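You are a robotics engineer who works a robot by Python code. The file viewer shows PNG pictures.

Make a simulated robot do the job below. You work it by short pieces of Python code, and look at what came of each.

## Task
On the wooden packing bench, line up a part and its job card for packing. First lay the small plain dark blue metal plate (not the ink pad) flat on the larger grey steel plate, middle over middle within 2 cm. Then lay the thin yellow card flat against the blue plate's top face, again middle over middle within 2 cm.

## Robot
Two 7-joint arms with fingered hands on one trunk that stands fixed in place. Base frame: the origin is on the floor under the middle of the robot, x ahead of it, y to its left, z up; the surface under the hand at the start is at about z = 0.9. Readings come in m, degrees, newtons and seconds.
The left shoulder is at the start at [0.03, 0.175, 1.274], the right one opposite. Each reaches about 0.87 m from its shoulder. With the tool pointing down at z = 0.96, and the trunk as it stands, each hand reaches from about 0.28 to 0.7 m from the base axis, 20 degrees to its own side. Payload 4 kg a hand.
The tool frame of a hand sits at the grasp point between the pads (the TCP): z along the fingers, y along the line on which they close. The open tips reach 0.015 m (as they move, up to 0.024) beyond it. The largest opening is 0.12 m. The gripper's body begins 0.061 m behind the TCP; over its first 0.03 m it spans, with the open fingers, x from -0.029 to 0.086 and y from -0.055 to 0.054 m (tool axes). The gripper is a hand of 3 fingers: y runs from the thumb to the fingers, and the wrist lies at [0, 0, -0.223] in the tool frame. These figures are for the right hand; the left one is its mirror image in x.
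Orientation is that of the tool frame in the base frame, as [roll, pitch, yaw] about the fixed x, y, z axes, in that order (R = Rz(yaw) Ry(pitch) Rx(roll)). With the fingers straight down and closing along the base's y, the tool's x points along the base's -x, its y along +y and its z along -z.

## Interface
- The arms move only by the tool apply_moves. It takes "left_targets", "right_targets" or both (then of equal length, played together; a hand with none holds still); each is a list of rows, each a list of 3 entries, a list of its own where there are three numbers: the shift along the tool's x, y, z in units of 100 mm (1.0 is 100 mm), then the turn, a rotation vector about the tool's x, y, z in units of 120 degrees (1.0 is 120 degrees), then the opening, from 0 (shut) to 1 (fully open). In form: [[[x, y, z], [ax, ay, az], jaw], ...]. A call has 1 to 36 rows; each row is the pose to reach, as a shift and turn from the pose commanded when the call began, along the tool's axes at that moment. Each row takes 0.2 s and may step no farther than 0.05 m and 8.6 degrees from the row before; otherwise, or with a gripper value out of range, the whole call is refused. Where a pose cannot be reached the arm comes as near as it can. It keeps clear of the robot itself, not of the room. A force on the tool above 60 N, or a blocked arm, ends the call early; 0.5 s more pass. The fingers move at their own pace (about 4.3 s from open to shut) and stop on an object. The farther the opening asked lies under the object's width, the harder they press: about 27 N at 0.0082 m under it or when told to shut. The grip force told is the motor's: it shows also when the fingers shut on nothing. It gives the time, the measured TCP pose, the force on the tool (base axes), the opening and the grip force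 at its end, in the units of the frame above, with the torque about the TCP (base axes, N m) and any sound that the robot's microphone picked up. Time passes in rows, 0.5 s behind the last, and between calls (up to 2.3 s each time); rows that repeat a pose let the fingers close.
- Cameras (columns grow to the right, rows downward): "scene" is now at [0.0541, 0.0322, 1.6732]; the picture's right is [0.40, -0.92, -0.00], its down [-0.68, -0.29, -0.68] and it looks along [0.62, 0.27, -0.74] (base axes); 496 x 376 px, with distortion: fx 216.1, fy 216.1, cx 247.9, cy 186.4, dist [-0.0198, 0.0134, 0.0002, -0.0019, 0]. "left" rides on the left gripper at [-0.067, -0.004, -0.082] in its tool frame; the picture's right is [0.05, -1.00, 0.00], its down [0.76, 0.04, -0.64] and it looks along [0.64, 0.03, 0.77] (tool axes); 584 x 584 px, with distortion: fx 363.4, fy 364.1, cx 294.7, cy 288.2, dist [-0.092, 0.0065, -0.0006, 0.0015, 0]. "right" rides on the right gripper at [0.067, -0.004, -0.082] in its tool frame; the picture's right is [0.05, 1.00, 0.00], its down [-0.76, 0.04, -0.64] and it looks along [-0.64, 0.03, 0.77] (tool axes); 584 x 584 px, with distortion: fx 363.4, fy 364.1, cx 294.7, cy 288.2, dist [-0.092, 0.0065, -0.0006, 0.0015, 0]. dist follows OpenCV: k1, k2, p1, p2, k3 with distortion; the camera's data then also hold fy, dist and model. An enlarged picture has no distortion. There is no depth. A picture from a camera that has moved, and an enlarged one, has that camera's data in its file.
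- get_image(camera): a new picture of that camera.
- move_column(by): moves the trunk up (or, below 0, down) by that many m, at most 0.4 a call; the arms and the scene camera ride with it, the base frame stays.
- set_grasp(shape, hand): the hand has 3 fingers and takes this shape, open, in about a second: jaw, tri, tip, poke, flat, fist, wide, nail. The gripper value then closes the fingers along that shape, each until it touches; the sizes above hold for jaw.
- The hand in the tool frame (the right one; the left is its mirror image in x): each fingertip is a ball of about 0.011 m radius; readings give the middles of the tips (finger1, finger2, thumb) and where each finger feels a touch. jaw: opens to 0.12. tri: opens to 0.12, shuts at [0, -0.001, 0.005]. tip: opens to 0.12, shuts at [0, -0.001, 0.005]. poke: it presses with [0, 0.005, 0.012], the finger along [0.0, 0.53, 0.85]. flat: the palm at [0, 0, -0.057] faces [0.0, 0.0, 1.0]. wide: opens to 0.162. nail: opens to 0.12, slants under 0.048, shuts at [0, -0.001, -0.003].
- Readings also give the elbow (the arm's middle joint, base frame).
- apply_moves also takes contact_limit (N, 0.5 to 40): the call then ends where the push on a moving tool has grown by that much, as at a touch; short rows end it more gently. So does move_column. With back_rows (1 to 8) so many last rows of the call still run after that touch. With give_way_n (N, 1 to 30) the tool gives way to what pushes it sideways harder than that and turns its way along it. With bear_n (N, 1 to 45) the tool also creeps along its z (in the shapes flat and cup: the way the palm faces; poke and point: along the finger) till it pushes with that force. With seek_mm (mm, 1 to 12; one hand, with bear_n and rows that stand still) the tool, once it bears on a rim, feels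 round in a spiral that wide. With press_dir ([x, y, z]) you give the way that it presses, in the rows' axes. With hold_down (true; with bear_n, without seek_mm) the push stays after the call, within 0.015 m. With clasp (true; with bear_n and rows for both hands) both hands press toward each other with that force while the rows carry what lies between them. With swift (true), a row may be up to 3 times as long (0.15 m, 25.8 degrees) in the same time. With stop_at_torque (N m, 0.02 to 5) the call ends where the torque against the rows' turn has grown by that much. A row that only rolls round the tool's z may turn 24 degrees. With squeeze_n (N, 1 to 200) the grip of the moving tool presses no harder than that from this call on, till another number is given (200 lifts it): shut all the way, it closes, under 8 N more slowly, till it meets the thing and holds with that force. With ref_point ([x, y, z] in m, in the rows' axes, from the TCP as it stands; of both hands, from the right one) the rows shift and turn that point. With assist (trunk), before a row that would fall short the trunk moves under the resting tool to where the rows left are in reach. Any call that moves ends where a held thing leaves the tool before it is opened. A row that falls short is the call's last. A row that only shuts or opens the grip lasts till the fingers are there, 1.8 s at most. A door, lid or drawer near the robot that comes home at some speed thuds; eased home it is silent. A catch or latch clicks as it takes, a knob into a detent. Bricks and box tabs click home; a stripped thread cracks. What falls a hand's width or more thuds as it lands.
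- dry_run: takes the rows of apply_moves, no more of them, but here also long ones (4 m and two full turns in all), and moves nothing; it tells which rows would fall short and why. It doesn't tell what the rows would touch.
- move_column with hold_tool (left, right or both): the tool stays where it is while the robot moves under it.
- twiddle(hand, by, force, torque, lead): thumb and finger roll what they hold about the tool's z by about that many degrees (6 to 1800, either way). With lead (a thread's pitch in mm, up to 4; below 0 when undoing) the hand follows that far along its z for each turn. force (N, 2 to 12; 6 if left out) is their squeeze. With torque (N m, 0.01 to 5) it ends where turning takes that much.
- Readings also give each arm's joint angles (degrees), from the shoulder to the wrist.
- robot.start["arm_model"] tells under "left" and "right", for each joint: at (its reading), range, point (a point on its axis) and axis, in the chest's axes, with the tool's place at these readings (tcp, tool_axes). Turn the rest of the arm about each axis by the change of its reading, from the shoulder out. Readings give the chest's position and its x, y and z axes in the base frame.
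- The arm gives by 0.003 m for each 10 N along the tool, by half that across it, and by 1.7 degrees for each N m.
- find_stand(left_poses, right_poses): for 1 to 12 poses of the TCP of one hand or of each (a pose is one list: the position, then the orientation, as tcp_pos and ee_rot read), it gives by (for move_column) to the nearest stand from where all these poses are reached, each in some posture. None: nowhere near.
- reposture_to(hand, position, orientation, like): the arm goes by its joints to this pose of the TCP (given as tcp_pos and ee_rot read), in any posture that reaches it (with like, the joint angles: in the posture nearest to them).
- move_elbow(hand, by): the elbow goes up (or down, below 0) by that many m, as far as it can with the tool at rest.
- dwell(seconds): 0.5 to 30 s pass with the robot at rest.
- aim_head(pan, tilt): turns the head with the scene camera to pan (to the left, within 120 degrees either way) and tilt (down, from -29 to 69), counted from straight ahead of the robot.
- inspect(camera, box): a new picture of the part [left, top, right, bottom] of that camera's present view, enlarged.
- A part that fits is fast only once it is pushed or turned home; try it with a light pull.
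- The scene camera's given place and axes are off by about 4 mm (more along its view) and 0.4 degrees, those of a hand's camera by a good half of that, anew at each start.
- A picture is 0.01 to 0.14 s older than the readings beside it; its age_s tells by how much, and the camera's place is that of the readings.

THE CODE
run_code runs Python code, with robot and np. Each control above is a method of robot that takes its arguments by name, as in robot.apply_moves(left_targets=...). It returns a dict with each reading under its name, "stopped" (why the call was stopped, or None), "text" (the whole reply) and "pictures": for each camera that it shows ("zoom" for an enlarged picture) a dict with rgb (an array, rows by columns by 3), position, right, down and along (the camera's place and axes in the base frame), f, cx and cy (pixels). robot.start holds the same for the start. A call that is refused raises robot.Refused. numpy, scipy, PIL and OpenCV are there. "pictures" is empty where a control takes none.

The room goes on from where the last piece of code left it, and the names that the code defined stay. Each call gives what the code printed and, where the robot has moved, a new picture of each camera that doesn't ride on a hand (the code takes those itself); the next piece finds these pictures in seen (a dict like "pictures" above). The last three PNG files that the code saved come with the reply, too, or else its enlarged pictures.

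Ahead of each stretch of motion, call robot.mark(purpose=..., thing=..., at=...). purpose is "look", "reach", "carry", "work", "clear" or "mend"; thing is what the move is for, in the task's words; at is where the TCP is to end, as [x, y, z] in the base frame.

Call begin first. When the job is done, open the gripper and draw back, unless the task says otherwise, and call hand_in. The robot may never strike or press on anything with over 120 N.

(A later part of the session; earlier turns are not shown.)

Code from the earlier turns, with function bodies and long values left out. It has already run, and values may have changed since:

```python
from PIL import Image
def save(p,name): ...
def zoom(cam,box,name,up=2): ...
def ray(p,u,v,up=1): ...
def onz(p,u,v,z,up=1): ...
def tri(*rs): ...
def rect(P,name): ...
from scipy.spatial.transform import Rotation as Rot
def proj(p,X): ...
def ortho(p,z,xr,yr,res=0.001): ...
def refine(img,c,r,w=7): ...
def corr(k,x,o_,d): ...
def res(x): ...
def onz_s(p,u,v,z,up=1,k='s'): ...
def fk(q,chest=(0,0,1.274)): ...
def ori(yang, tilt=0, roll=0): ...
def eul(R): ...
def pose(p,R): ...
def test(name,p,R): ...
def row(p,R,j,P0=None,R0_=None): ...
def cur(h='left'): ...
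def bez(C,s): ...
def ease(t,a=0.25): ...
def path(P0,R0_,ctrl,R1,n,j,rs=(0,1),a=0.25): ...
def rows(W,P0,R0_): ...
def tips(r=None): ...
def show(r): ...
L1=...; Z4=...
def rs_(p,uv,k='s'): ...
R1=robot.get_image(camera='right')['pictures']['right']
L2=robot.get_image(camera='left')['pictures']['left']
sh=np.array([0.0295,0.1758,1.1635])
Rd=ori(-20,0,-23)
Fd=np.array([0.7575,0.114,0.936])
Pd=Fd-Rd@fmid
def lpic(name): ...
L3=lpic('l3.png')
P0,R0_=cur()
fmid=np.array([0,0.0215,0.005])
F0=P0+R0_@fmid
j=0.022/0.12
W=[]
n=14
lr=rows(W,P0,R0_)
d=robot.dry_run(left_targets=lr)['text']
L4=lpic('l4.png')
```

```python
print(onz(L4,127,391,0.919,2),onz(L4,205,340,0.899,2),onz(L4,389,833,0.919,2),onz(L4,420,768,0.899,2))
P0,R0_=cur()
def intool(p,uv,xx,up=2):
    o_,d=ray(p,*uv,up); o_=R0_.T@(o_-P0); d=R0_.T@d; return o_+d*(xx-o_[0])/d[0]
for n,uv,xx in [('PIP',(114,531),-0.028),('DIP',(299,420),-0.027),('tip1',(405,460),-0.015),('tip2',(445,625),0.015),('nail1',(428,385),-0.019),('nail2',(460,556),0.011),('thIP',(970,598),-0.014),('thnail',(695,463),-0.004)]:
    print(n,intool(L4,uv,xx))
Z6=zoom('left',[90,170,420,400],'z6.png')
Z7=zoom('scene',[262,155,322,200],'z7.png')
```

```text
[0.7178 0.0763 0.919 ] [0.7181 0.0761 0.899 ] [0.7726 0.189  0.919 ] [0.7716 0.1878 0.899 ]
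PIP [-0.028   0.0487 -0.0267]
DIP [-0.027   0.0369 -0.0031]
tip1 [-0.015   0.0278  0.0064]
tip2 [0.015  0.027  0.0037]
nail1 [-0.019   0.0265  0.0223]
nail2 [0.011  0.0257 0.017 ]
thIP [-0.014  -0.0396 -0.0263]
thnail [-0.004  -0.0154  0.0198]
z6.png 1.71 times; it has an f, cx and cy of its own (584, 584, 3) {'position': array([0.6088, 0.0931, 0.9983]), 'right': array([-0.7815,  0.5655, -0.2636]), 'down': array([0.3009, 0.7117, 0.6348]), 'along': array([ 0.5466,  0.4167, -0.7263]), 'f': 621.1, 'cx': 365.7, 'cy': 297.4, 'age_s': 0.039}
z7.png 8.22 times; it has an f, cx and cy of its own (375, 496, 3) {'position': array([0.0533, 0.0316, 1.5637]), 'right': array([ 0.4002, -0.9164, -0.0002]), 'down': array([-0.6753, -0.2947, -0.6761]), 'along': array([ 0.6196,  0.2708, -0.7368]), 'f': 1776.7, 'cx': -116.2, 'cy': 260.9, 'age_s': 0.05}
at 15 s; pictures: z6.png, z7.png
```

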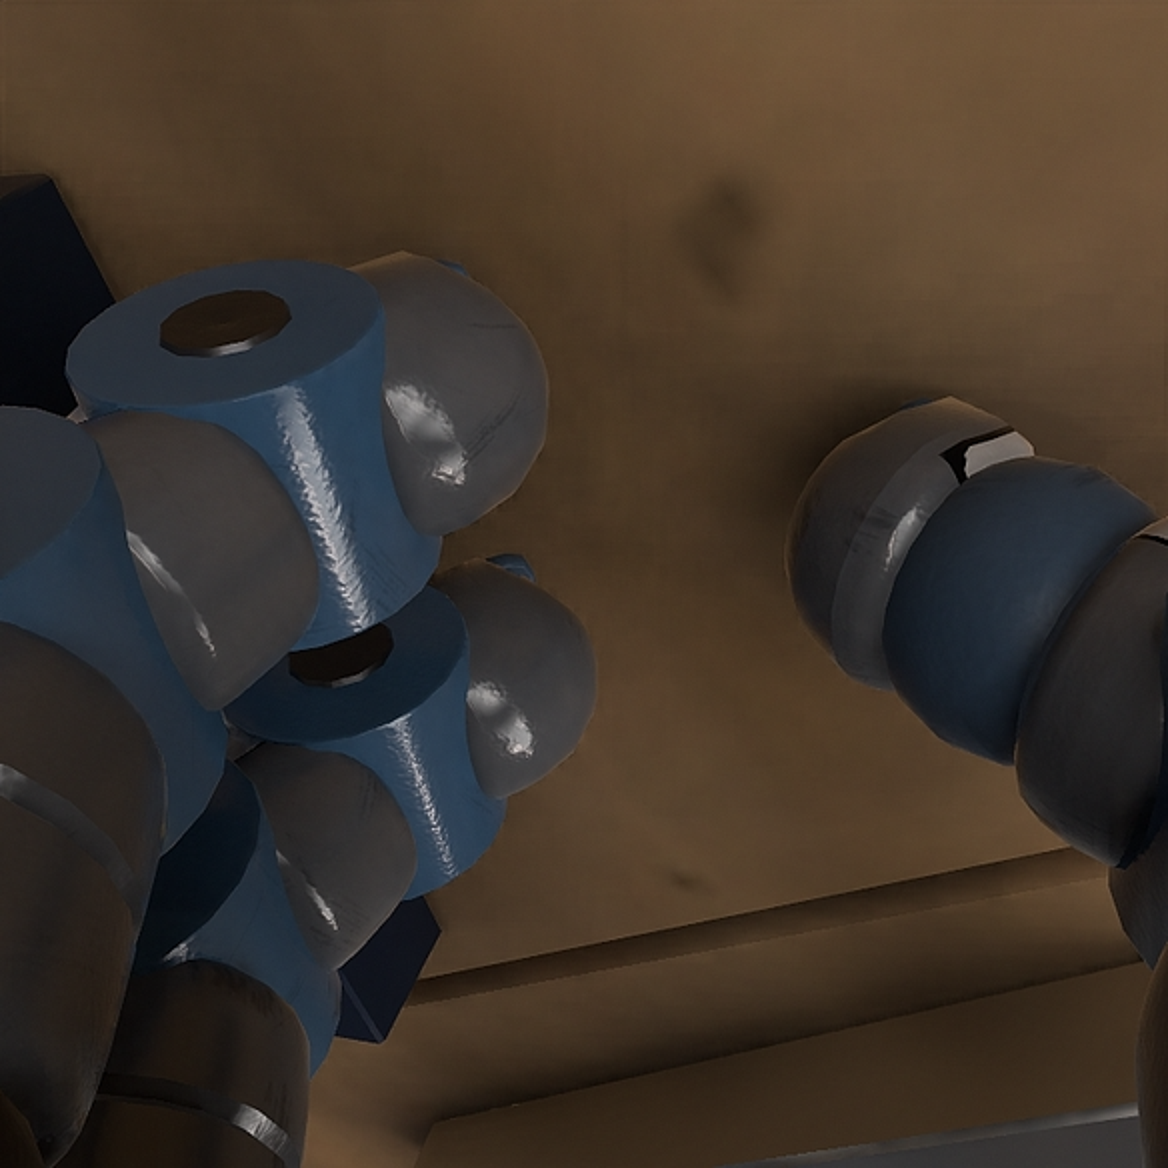

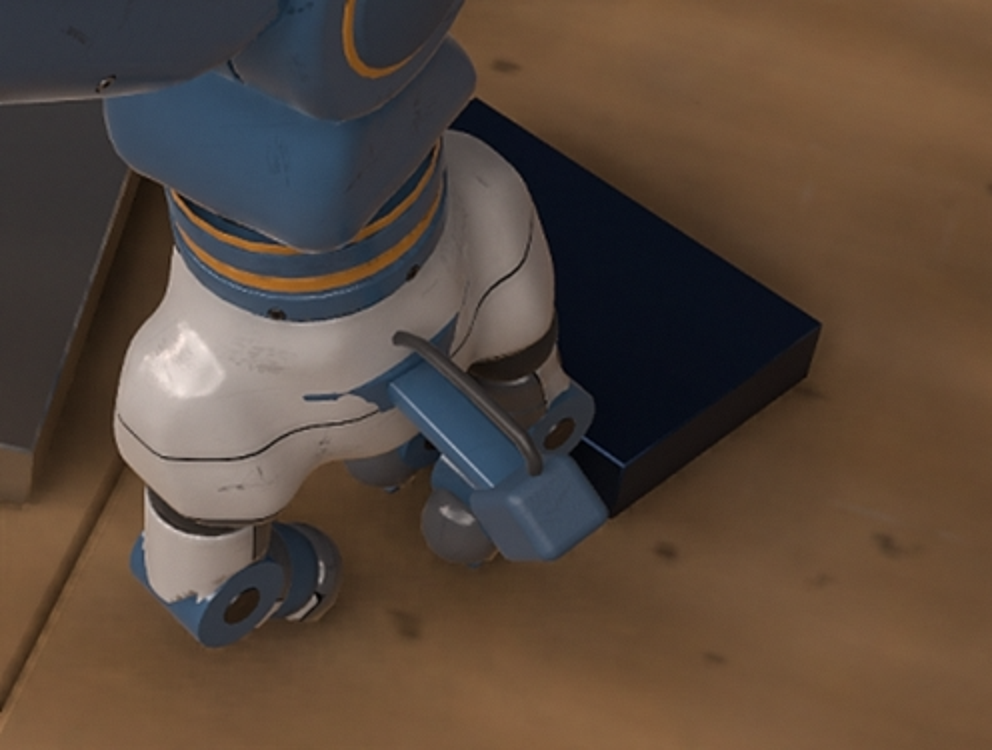

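```python
c=[onz_s(Z7,*uv,0.919,2) for uv in [(623,466),(821,325),(475,98)]]; print(c,(c[0]+c[2])/2)
Bc=np.array([0.777,0.114])
Rw=ori(-108,-33,-2.5)
Pw=np.array([0.777,0.114,0.985])
P0,R0_=cur()
W=path(P0,R0_,[P0+np.array([-0.005,0,0.075]),[0.73,0.12,1.0],Pw],Rw,18,lambda t:0.022/0.12 if t<0.15 else 1.0,rs=(0.08,1))
print([round(np.linalg.norm(p-0.223*R[:,2]-sh),3) for p,R,j in W], np.linalg.norm(np.array([0.779,0.114,0.915])-0.223*Rw[:,2]-sh))
lr=rows(W,P0,R0_); d=robot.dry_run(left_targets=lr)['text']; print(d)
if d.startswith('every row'):
    robot.mark(purpose='mend',thing='small plain dark blue metal plate',at=[float(v) for v in Pw])
    last=robot.apply_moves(left_targets=lr); print(last['stopped'],last['left_tcp_pos'])
    if last['stopped'] is None:
        robot.mark(purpose='reach',thing='small plain dark blue metal plate',at=[0.779,0.114,0.917])
        last=robot.set_grasp(shape='wide',hand='left')
    show(last)
L5=lpic('l5.png')
Z8=zoom('scene',[262,135,342,195],'z8.png')
```

```text
[array([0.7134, 0.0794, 0.919 ]), array([0.7847, 0.0443, 0.919 ]), array([0.8375, 0.1525, 0.919 ])] [0.7754 0.1159 0.919 ]
[np.float64(0.586), np.float64(0.585), np.float64(0.585), np.float64(0.583), np.float64(0.581), np.float64(0.581), np.float64(0.583), np.float64(0.586), np.float64(0.59), np.float64(0.595), np.float64(0.601), np.float64(0.608), np.float64(0.615), np.float64(0.622), np.float64(0.627), np.float64(0.632), np.float64(0.634), np.float64(0.635)] 0.6397029549368017
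rows 18 max step 0.0122 m 6.2 deg
every row is in reach
left fingertips at the last pose, as now bent (base frame): [[0.759, 0.096, 0.966], [0.784, 0.089, 0.982], [0.783, 0.131, 0.975]]
None [0.7754, 0.1131, 0.9791]
t: 20.3
left_tcp_pos: [0.7753, 0.1132, 0.9789]
left_ee_rot: [176.5, -32.5, -16.2]
left_ft_force: [0.0, 0.1, -0.2]
left_ft_torque: [-0.01, -0.02, 0.02]
left_finger_gap: 0.1604
left_finger_force: 0.0
left_shape: wide
left_fingertips: [[-0.0145, 0.0893, -0.0085], [0.0153, 0.0895, -0.0088], [0.0, -0.0904, -0.0109]]
left_joint angles: [6.7, 76.7, 31.1, 32.9, -45.6, 47.1, -95.2]
left_elbow: [0.3595, 0.2102, 1.2016]
trunk travel left (down, up): [-0.225, 0.315]
chest position: [0.0002, 0.0007, 1.1634]
head pan, tilt: [23.6, 47.5]
stopped None
tips [[0.7316 0.0336 0.9829]
 [0.7556 0.0265 0.9991]
 [0.7979 0.2013 0.9834]]
z8.png 6.15 times; it has an f, cx and cy of its own (375, 496, 3) {'position': array([0.0542, 0.0321, 1.5636]), 'right': array([ 0.4002, -0.9164, -0.0002]), 'down': array([-0.6757, -0.2949, -0.6756]), 'along': array([ 0.6191,  0.2705, -0.7373]), 'f': 1329.3, 'cx': -87.0, 'cy': 320.1, 'age_s': 0.044}
at 20 s; pictures: scene, l5.png, z8.png
```

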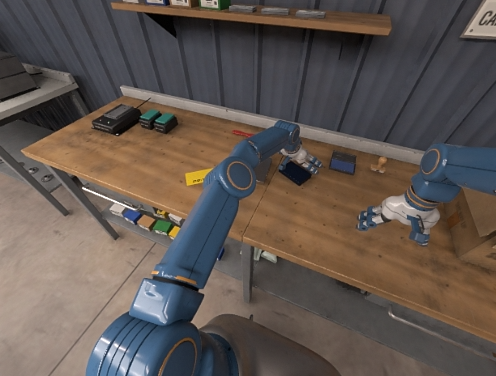

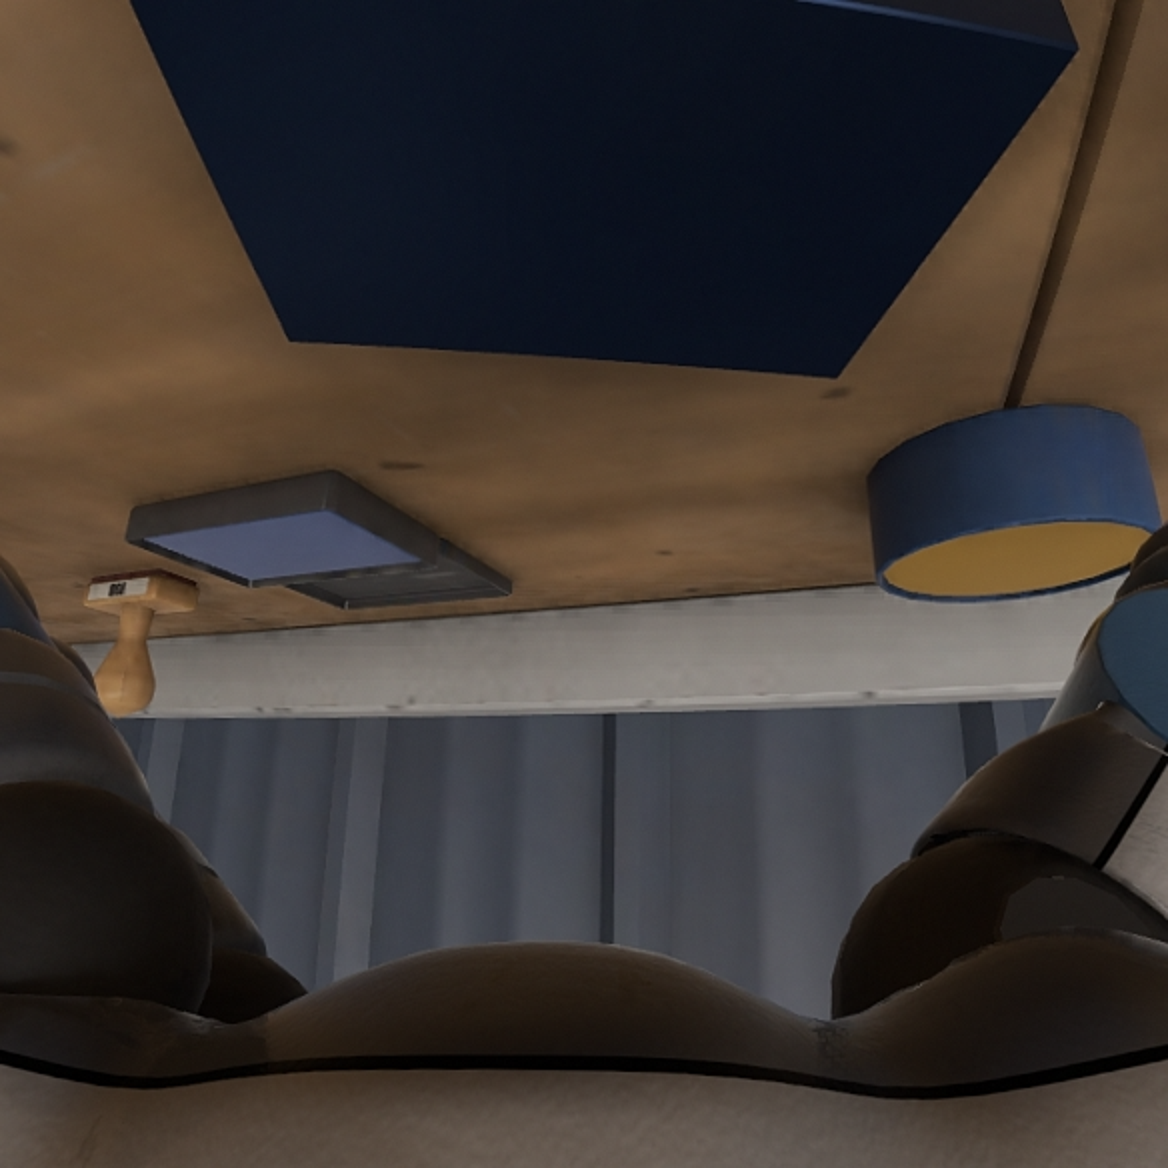

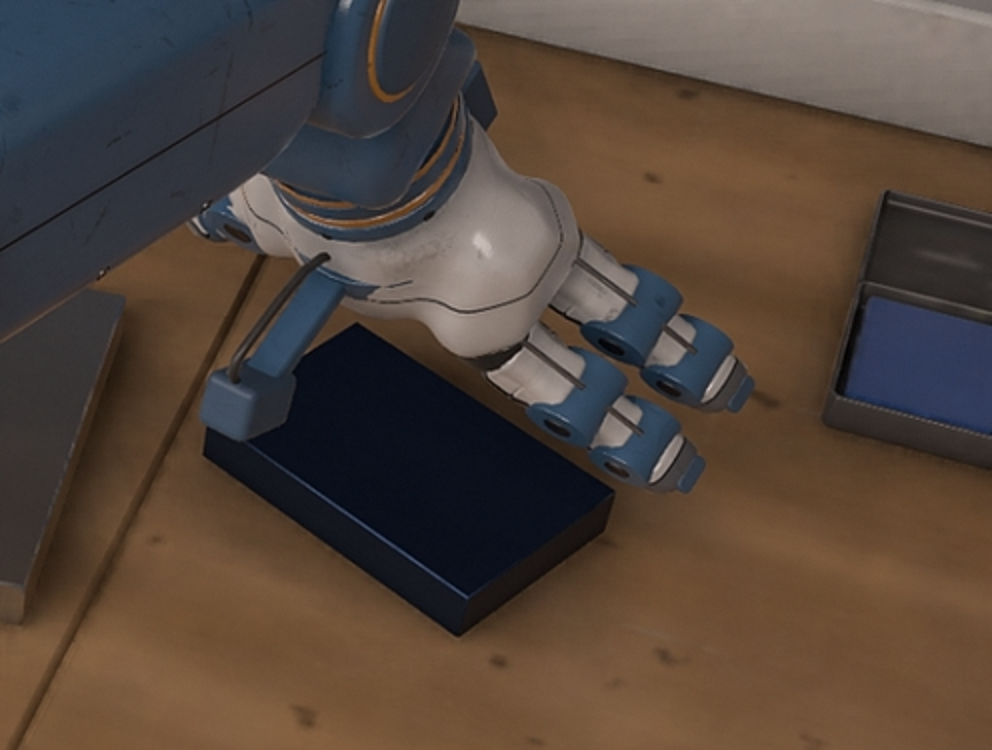

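```python
for a,b in [((289,340),(613,491)),((838,376),(357,323))]:
    x,e=tri(ray(L5,*a,2),rs_(Z8,b)); print(x,np.round(e,4))
print(onz(L5,1076,49,0.919,2),onz_s(Z8,467,599,0.919,2))
Rw=ori(-109,-35,-2.3)
Pw=np.array([0.778,0.114,0.94])
P0,R0_=cur()
W=path(P0,R0_,[Pw],Rw,6,0.14/0.162)
print([round(np.linalg.norm(p-0.223*R[:,2]-sh),3) for p,R,j in W])
lr=rows(W,P0,R0_); d=robot.dry_run(left_targets=lr)['text']; print(d)
if d.startswith('every row'):
    last=robot.apply_moves(left_targets=lr); show(last)
L6=lpic('l6.png')
Z9=zoom('scene',[262,140,342,200],'z9.png')
```

```text
[0.7787 0.0451 0.9224] [0.0018 0.0018]
[0.8468 0.1528 0.9105] [0.001 0.001]
[0.7603 0.1866 0.919 ] [0.7132 0.0792 0.919 ]
[np.float64(0.635), np.float64(0.634), np.float64(0.633), np.float64(0.632), np.float64(0.632), np.float64(0.631)]
rows 6 max step 0.0087 m 0.6 deg
every row is in reach
left fingertips at the last pose, as now bent (base frame): [[0.732, 0.035, 0.941], [0.756, 0.028, 0.958], [0.802, 0.202, 0.944]]
t: 21.9
left_tcp_pos: [0.7798, 0.1138, 0.9384]
left_ee_rot: [177.1, -34.8, -17.4]
left_ft_force: [-0.3, 0.4, 0.7]
left_ft_torque: [0.0, 0.01, 0.01]
left_finger_gap: 0.1388
left_finger_force: 0.0
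left_shape: wide
left_fingertips: [[-0.0148, 0.0812, -0.001], [0.0158, 0.0799, -0.0018], [0.0001, -0.0806, -0.0033]]
left_joint angles: [8.8, 79.4, 30.4, 35.1, -46.3, 40.0, -96.3]
left_elbow: [0.3632, 0.2185, 1.1852]
left joints allow a turn about the tool's z of: [80.0, -290.0]
trunk travel left (down, up): [-0.225, 0.315]
chest position: [0.0002, 0.0007, 1.1633]
head pan, tilt: [23.6, 47.5]
stopped None
tips [[0.7412 0.041  0.9341]
 [0.7652 0.0349 0.9522]
 [0.8044 0.1906 0.9378]]
z9.png 6.15 times; it has an f, cx and cy of its own (375, 496, 3) {'position': array([0.0542, 0.0321, 1.5636]), 'right': array([ 0.4002, -0.9164, -0.0002]), 'down': array([-0.6757, -0.2949, -0.6756]), 'along': array([ 0.6191,  0.2705, -0.7373]), 'f': 1329.3, 'cx': -87.0, 'cy': 289.2, 'age_s': 0.052}
at 22 s; pictures: scene, l6.png, z9.png
```

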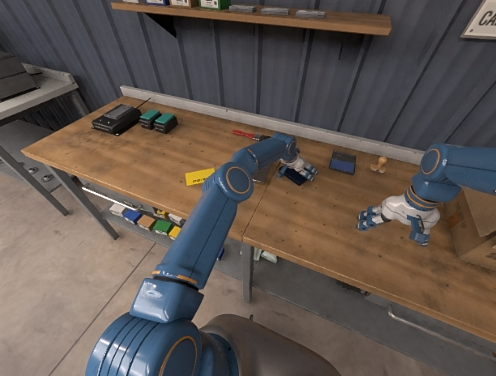

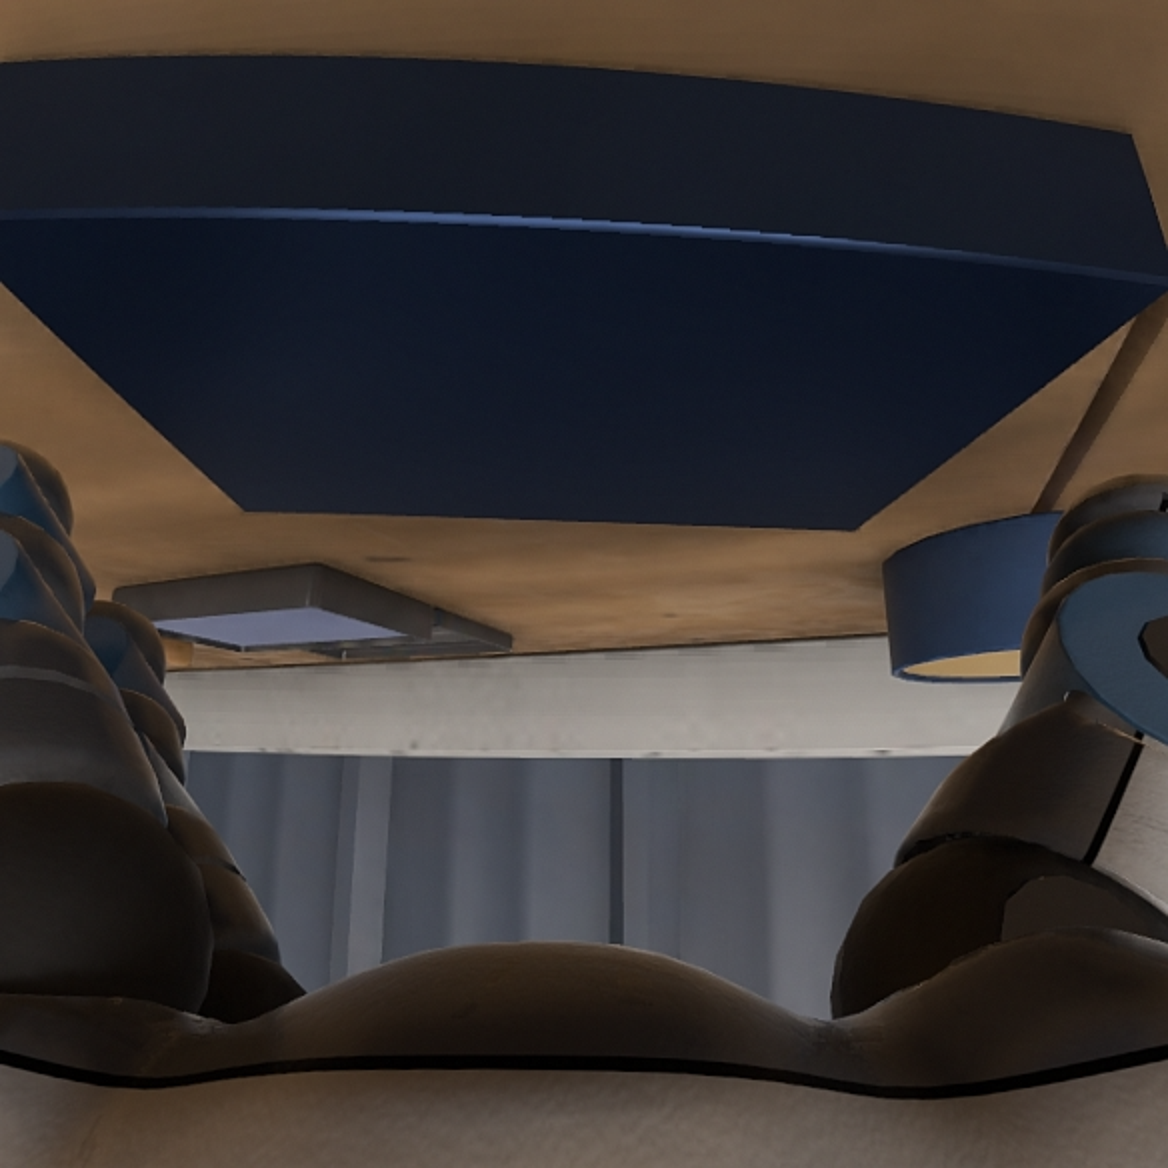

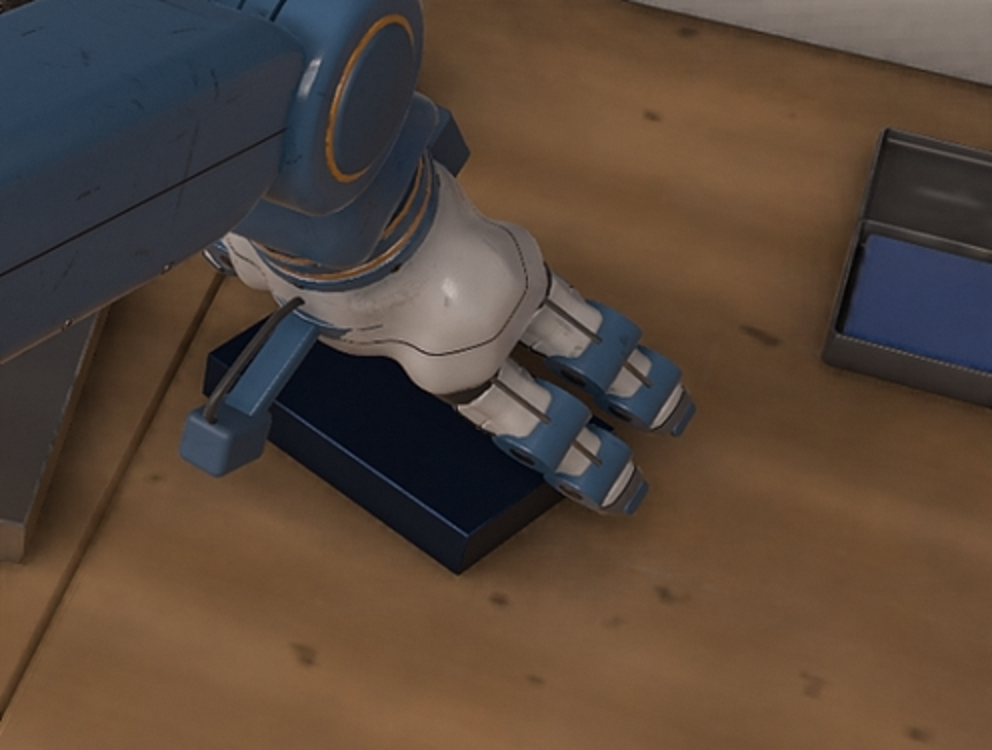

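```python
Bc=np.array([0.7755,0.1148,0.909]); ul=np.array([np.cos(np.radians(64)),np.sin(np.radians(64)),0]); us=np.array([ul[1],-ul[0],0])
T12=np.array([[-0.015,0.071,0.0052],[0.015,0.071,0.005],[0,-0.072,0.003]])
Rw=ori(-109.5,-34.5,-3.7)
t=T12@Rw.T; mid=(t[0]+t[2])/2
Pw=Bc+0.001*us-mid; Pw[2]=0.9118-t[0,2]
print(Pw,[((Pw+x-Bc)@ul,(Pw+x-Bc)@us,(Pw+x)[2]) for x in t],np.linalg.norm(Pw-0.223*Rw[:,2]-sh))
P0,R0_=cur()
W=path(P0,R0_,[Pw],Rw,5,0.14/0.162)
lr=rows(W,P0,R0_); d=robot.dry_run(left_targets=lr)['text']; print(d)
if d.startswith('every row'):
    last=robot.apply_moves(left_targets=lr,contact_limit=6); show(last)
    if last['stopped'] is None and np.linalg.norm(cur()[0]-Pw)<0.003:
        last=robot.apply_moves(left_targets=[[[0,0,0],[0,0,0],0.0]]); show(last)
L7=lpic('l7.png')
Z10=zoom('scene',[262,145,332,198],'z10.png')
```

```text
[0.78   0.1131 0.92  ] [(np.float64(-0.0718519835514148), np.float64(0.003592641775080278), np.float64(0.9118)), (np.float64(-0.06796593087340885), np.float64(0.027919609795721823), np.float64(0.9289212505824325)), (np.float64(0.07185198355141482), np.float64(-0.0015926417750802872), np.float64(0.9128595628406546))] 0.6383367748331816
rows 5 max step 0.0049 m 0.4 deg
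every row is in reach
left fingertips at the last pose, as now bent (base frame): [[0.739, 0.042, 0.917], [0.763, 0.035, 0.934], [0.804, 0.191, 0.917]]
t: 23.4
left_tcp_pos: [0.7785, 0.1135, 0.92]
left_ee_rot: [176.0, -34.5, -17.1]
left_ft_force: [0.0, 0.6, -0.4]
left_ft_torque: [-0.01, 0.01, 0.01]
left_finger_gap: 0.1388
left_finger_force: 0.0
left_shape: wide
left_fingertips: [[-0.0148, 0.0812, -0.001], [0.0158, 0.0799, -0.0018], [0.0001, -0.0806, -0.0033]]
left_joint angles: [9.1, 82.3, 31.5, 31.9, -45.3, 40.5, -99.0]
left_elbow: [0.3653, 0.2146, 1.1673]
left joints allow a turn about the tool's z of: [70.0, -290.0]
trunk travel left (down, up): [-0.225, 0.315]
chest position: [0.0002, 0.0007, 1.1633]
head pan, tilt: [23.6, 47.5]
stopped None
tips [[0.7394 0.0408 0.9171]
 [0.7636 0.0348 0.935 ]
 [0.8035 0.1902 0.9181]]
t: 25.1
left_tcp_pos: [0.7783, 0.1154, 0.9213]
left_ee_rot: [175.9, -34.6, -16.9]
left_ft_force: [-0.2, 1.5, 3.6]
left_mean force: [-0.04, 0.18, 0.65]
left_ft_torque: [-0.04, 0.01, -0.03]
left_finger_gap: 0.1224
left_finger_force: 5.5
left_shape: wide
left_fingertips: [[-0.0148, 0.073, 0.0024], [0.016, 0.0652, 0.006], [0.0, -0.0749, 0.0009]]
left_touch: [[-0.0168, 0.0595, -0.006], [0.0109, 0.0639, 0.0146], [-0.0053, -0.0603, -0.0066]]
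left_joint angles: [9.1, 82.2, 31.5, 32.0, -45.3, 40.4, -98.9]
left_elbow: [0.3653, 0.2146, 1.1673]
left joints allow a turn about the tool's z of: [70.0, -290.0]
trunk travel left (down, up): [-0.225, 0.315]
chest position: [-0.0002, 0.0008, 1.1634]
head pan, tilt: [23.6, 47.5]
stopped None
tips [[0.7439 0.0496 0.9152]
 [0.7726 0.0487 0.9293]
 [0.8034 0.1858 0.9162]]
z10.png 7.04 times; it has an f, cx and cy of its own (375, 496, 3) {'position': array([0.0537, 0.0322, 1.5636]), 'right': array([ 0.4002, -0.9164,  0.    ]), 'down': array([-0.6755, -0.295 , -0.6758]), 'along': array([ 0.6193,  0.2704, -0.7371]), 'f': 1520.8, 'cx': -99.5, 'cy': 292.9, 'age_s': 0.02}
at 25 s; pictures: scene, l7.png, z10.png
```

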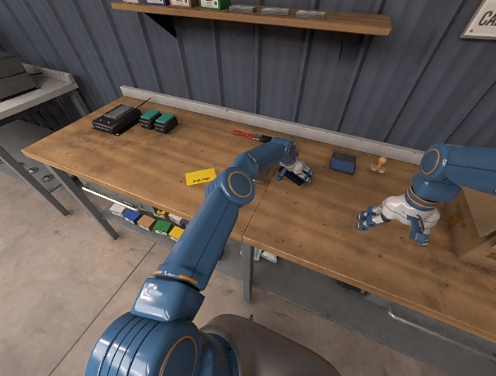

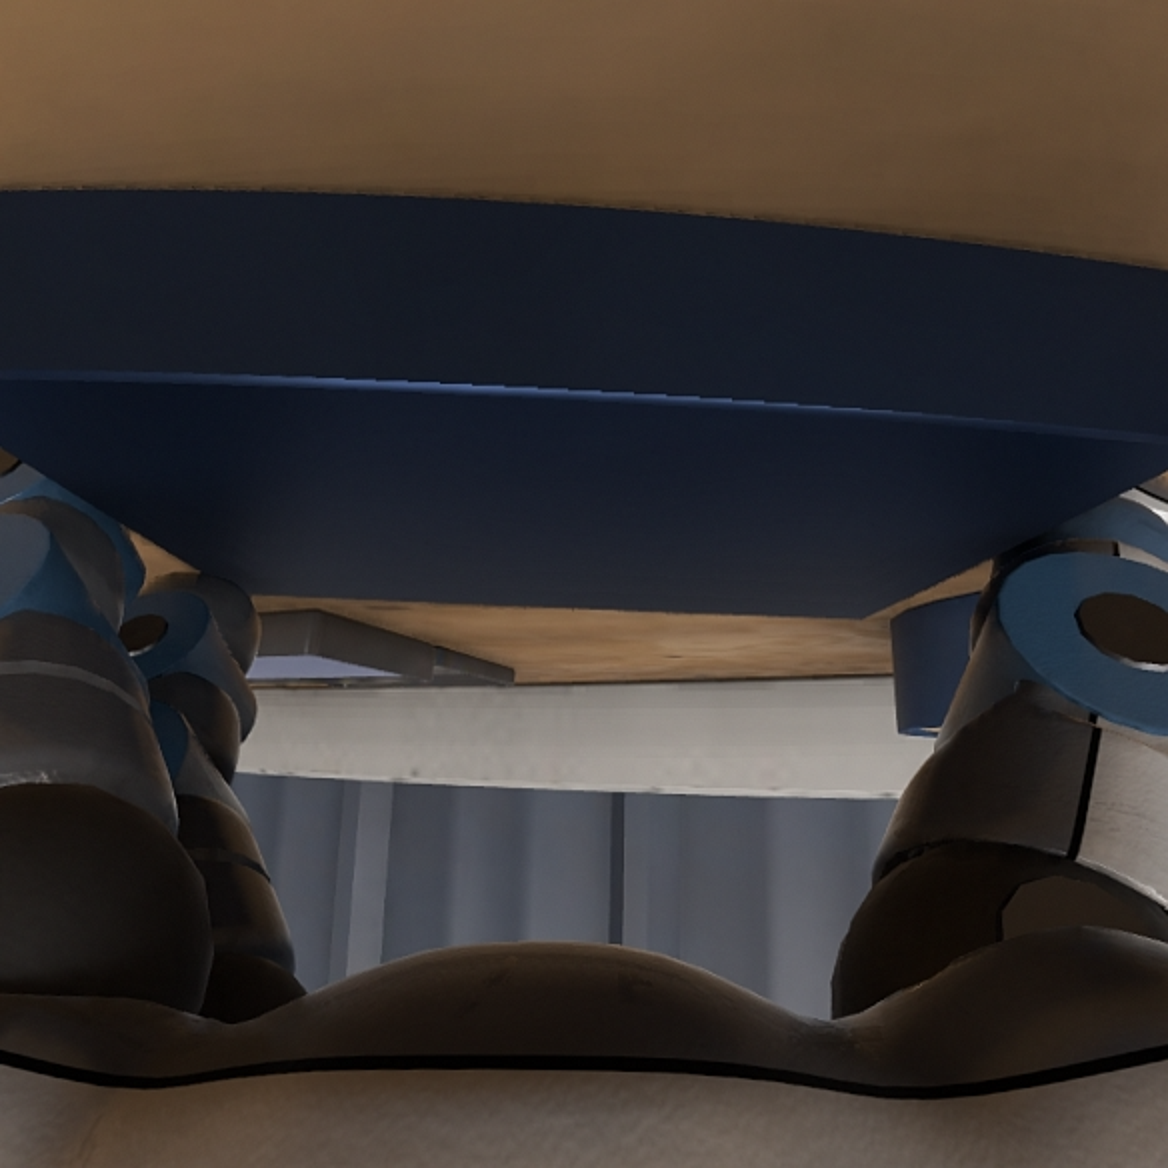

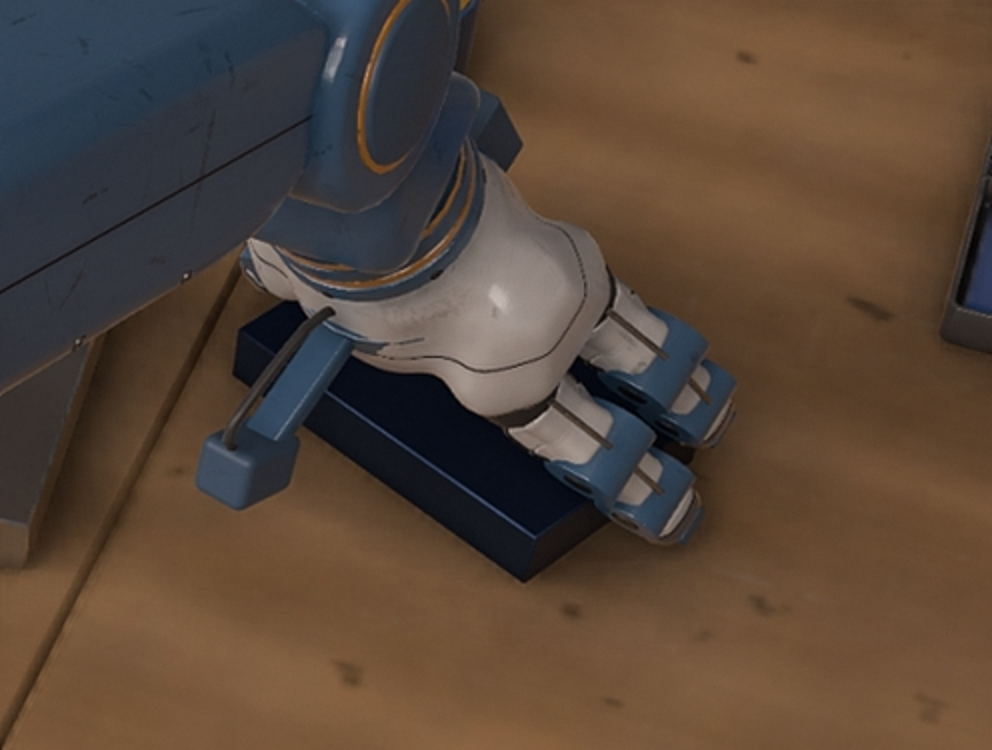

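```python
r=robot.get_image(camera='left'); print(r.keys()); print(r['text'])
if 'left_finger_force' not in r:
    last=robot.dwell(seconds=0.5); show(last)
```

```text
dict_keys(['stopped', 'text', 'taken', 'pictures'])
taken
t: 25.6
left_tcp_pos: [0.7784, 0.1152, 0.9213]
left_ee_rot: [175.8, -34.6, -16.9]
left_ft_force: [0.7, 1.4, 2.5]
left_mean force: [-0.32, 1.17, 2.64]
left_ft_torque: [-0.07, 0.0, 0.01]
left_finger_gap: 0.1225
left_finger_force: 4.9
left_shape: wide
left_fingertips: [[-0.0159, 0.0715, 0.0039], [0.0149, 0.0623, 0.0059], [0.0, -0.0749, 0.0009]]
left_touch: [[-0.0171, 0.0596, -0.0061], [0.0118, 0.0625, 0.0143], [-0.0045, -0.0603, -0.0061]]
left_joint angles: [9.1, 82.2, 31.6, 32.0, -45.2, 40.5, -99.0]
left_elbow: [0.3653, 0.2146, 1.1673]
trunk travel left (down, up): [-0.225, 0.315]
chest position: [-0.0, 0.0008, 1.1634]
head pan, tilt: [23.6, 47.5]
stopped None
tips [[0.7443 0.0507 0.9134]
 [0.7727 0.0516 0.9287]
 [0.8036 0.1856 0.916 ]]
at 26 s; pictures: scene
```

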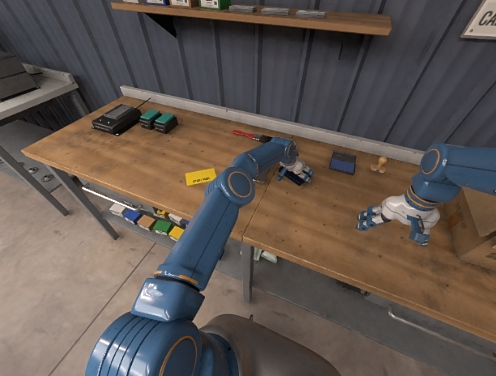

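```python
P0,R0_=cur(); n=12; W=[]
for i in range(1,n+1):
    s=ease(i/n,0.35); Rz=Rot.from_euler('z',-13*s,degrees=True).as_matrix()
    W.append((Bc+np.array([-0.072*s,0,0])+Rz@(P0-Bc),Rz@R0_,0.0))
lr=rows(W,P0,R0_); d=robot.dry_run(left_targets=lr)['text']; print(d)
if d.startswith('every row'):
    robot.mark(purpose='mend',thing='small plain dark blue metal plate',at=[float(v) for v in W[-1][0]])
    last=robot.apply_moves(left_targets=lr,bear_n=7,press_dir=[float(v) for v in R0_.T@np.array([0,0,-1.])]); show(last)
L8=lpic('l8.png')
Z11=zoom('scene',[252,150,332,210],'z11.png')
```

```text
rows 12 max step 0.0092 m 1.7 deg
every row is in reach
left fingertips at the last pose, as now bent (base frame): [[0.658, 0.058, 0.913], [0.687, 0.053, 0.928], [0.747, 0.176, 0.915]]
t: 28.3
left_tcp_pos: [0.7089, 0.113, 0.9214]
left_ee_rot: [175.9, -34.9, -30.1]
left_ft_force: [3.9, -0.4, 7.6]
left_ft_torque: [0.1, -0.05, -0.05]
left_finger_gap: 0.1197
left_finger_force: 5.0
left_shape: wide
left_fingertips: [[-0.0152, 0.0715, 0.0047], [0.0142, 0.0622, 0.0056], [-0.0002, -0.0753, 0.0008]]
left_touch: [[-0.0168, 0.0593, -0.0057], [0.01, 0.0625, 0.0129], [-0.0052, -0.0593, -0.0057]]
left_joint angles: [20.0, 68.5, 33.0, 64.8, -46.9, 29.8, -103.0]
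left_elbow: [0.3401, 0.29, 1.2192]
left joints allow a turn about the tool's z of: [80.0, -340.0]
trunk travel left (down, up): [-0.225, 0.315]
chest position: [-0.0001, 0.0006, 1.1634]
head pan, tilt: [23.6, 47.5]
stopped None
tips [[0.662  0.0574 0.9131]
 [0.6882 0.0528 0.9286]
 [0.7495 0.1762 0.9162]]
z11.png 6.16 times; it has an f, cx and cy of its own (375, 496, 3) {'position': array([0.0538, 0.032 , 1.5636]), 'right': array([ 0.4002, -0.9164, -0.0002]), 'down': array([-0.6755, -0.2949, -0.6758]), 'along': array([ 0.6193,  0.2706, -0.7371]), 'f': 1332.0, 'cx': -25.1, 'cy': 227.0, 'age_s': 0.048}
at 28 s; pictures: scene, l8.png, z11.png
```

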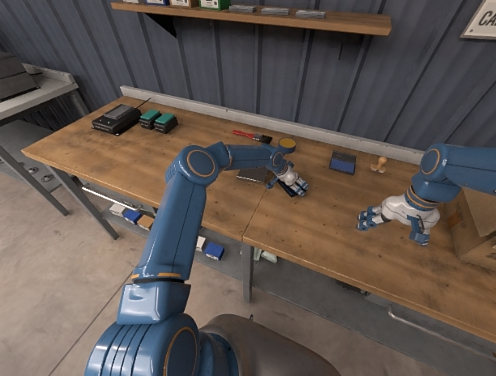

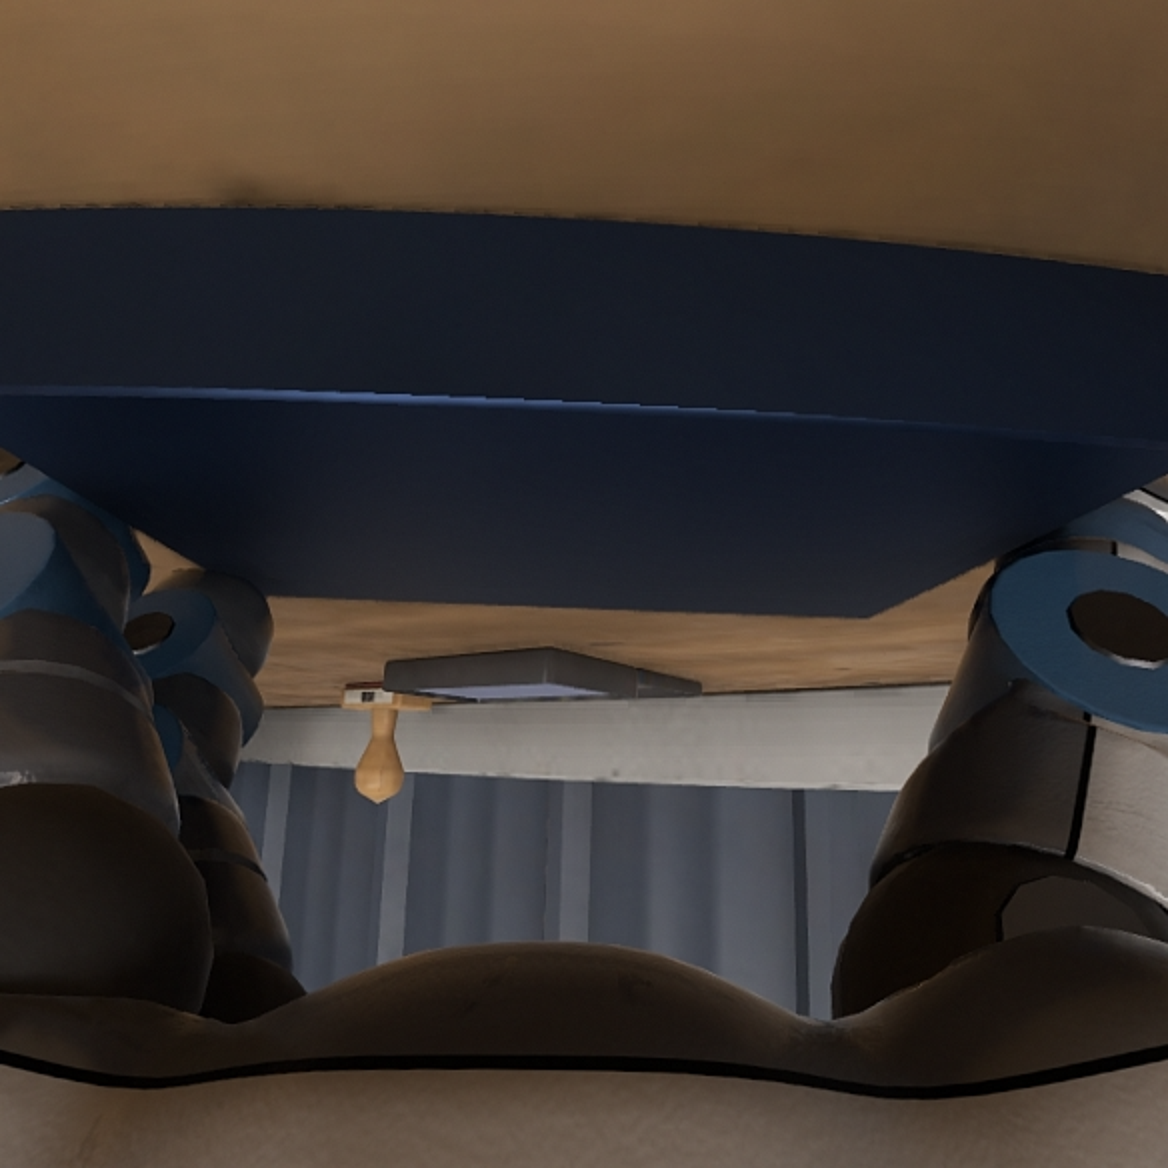

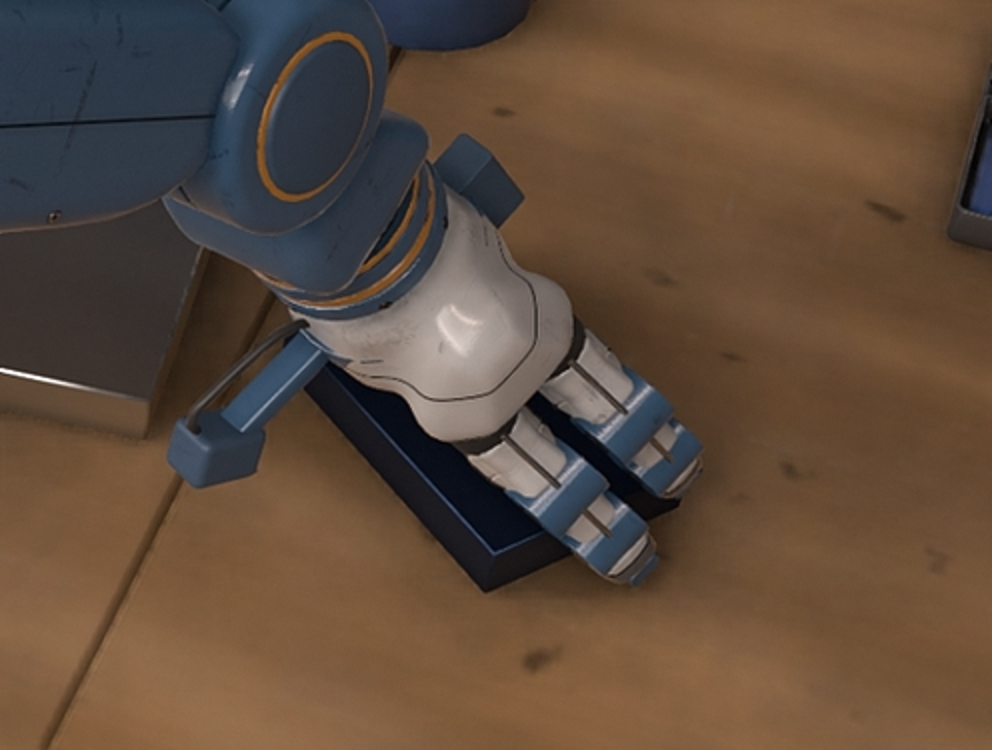

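```python
print(onz_s(Z11,494,552,0.919,2),onz_s(Z11,486,591,0.899,2))
P0,R0_=cur(); Rg=ori(-39,-21.5,-3.5); Ppre=np.array([0.704,0.115,0.962])
W=[(P0+[0,0,0.002],R0_,0.138/0.162),(P0+[0,0,0.004],R0_,0.138/0.162)]
W+=path(P0+[0,0,0.004],R0_,[P0+[0,0,0.055],Ppre+[0,0,0.015],Ppre],Rg,19,lambda t:0.138/0.162 if t<0.45 else 0.104/0.162,rs=(0.2,1),a=0.15)
for p,R,j in W: print(round(np.linalg.norm(p-0.223*R[:,2]-sh),3),(p+T12@R.T)[:,2].min().round(3),end='; ')
lr=rows(W,P0,R0_); d=robot.dry_run(left_targets=lr)['text']; print(d)
if d.startswith('every row'):
    robot.mark(purpose='reach',thing='small plain dark blue metal plate',at=[0.705,0.115,0.92])
    last=robot.apply_moves(left_targets=lr); show(last)
L9=lpic('l9.png')
Z12=zoom('scene',[252,150,332,210],'z12.png')
```

```text
[0.6397 0.0929 0.919 ] [0.6403 0.0926 0.899 ]
0.58 0.915; 0.58 0.917; 0.58 0.918; 0.58 0.923; 0.579 0.93; 0.578 0.937; 0.576 0.944; 0.571 0.95; 0.568 0.953; 0.566 0.956; 0.566 0.958; 0.568 0.959; 0.571 0.96; 0.576 0.96; 0.582 0.96; 0.589 0.96; 0.598 0.959; 0.607 0.957; 0.617 0.956; 0.622 0.955; 0.624 0.955; rows 21 max step 0.0072 m 6.5 deg
every row is in reach
left fingertips at the last pose, as now bent (base frame): [[0.75, 0.06, 0.952], [0.76, 0.089, 0.961], [0.643, 0.164, 0.952]]
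t: 32.7
left_tcp_pos: [0.7032, 0.116, 0.9595]
left_ee_rot: [176.6, -20.7, 52.0]
left_ft_force: [-0.2, 0.1, 0.0]
left_ft_torque: [0.02, -0.01, -0.03]
left_finger_gap: 0.1038
left_finger_force: 0.0
left_shape: wide
left_fingertips: [[-0.0145, 0.0626, 0.005], [0.0161, 0.0613, 0.004], [-0.0001, -0.0646, 0.0031]]
left_joint angles: [-12.1, 73.2, -6.2, 42.4, -35.7, 59.2, -13.2]
left_elbow: [0.3504, 0.1342, 1.2431]
left joints allow a turn about the tool's z of: [160.0, -200.0]
trunk travel left (down, up): [-0.225, 0.315]
chest position: [0.0002, 0.0006, 1.1633]
head pan, tilt: [23.6, 47.5]
stopped None
tips [[0.7446 0.067  0.9532]
 [0.761  0.0901 0.9649]
 [0.654  0.1574 0.953 ]]
z12.png 6.16 times; it has an f, cx and cy of its own (375, 496, 3) {'position': array([0.0542, 0.032 , 1.5636]), 'right': array([ 0.4002, -0.9164, -0.0003]), 'down': array([-0.6757, -0.2949, -0.6756]), 'along': array([ 0.6191,  0.2705, -0.7373]), 'f': 1332.0, 'cx': -25.1, 'cy': 227.0, 'age_s': 0.034}
at 33 s; pictures: scene, l9.png, z12.png
```

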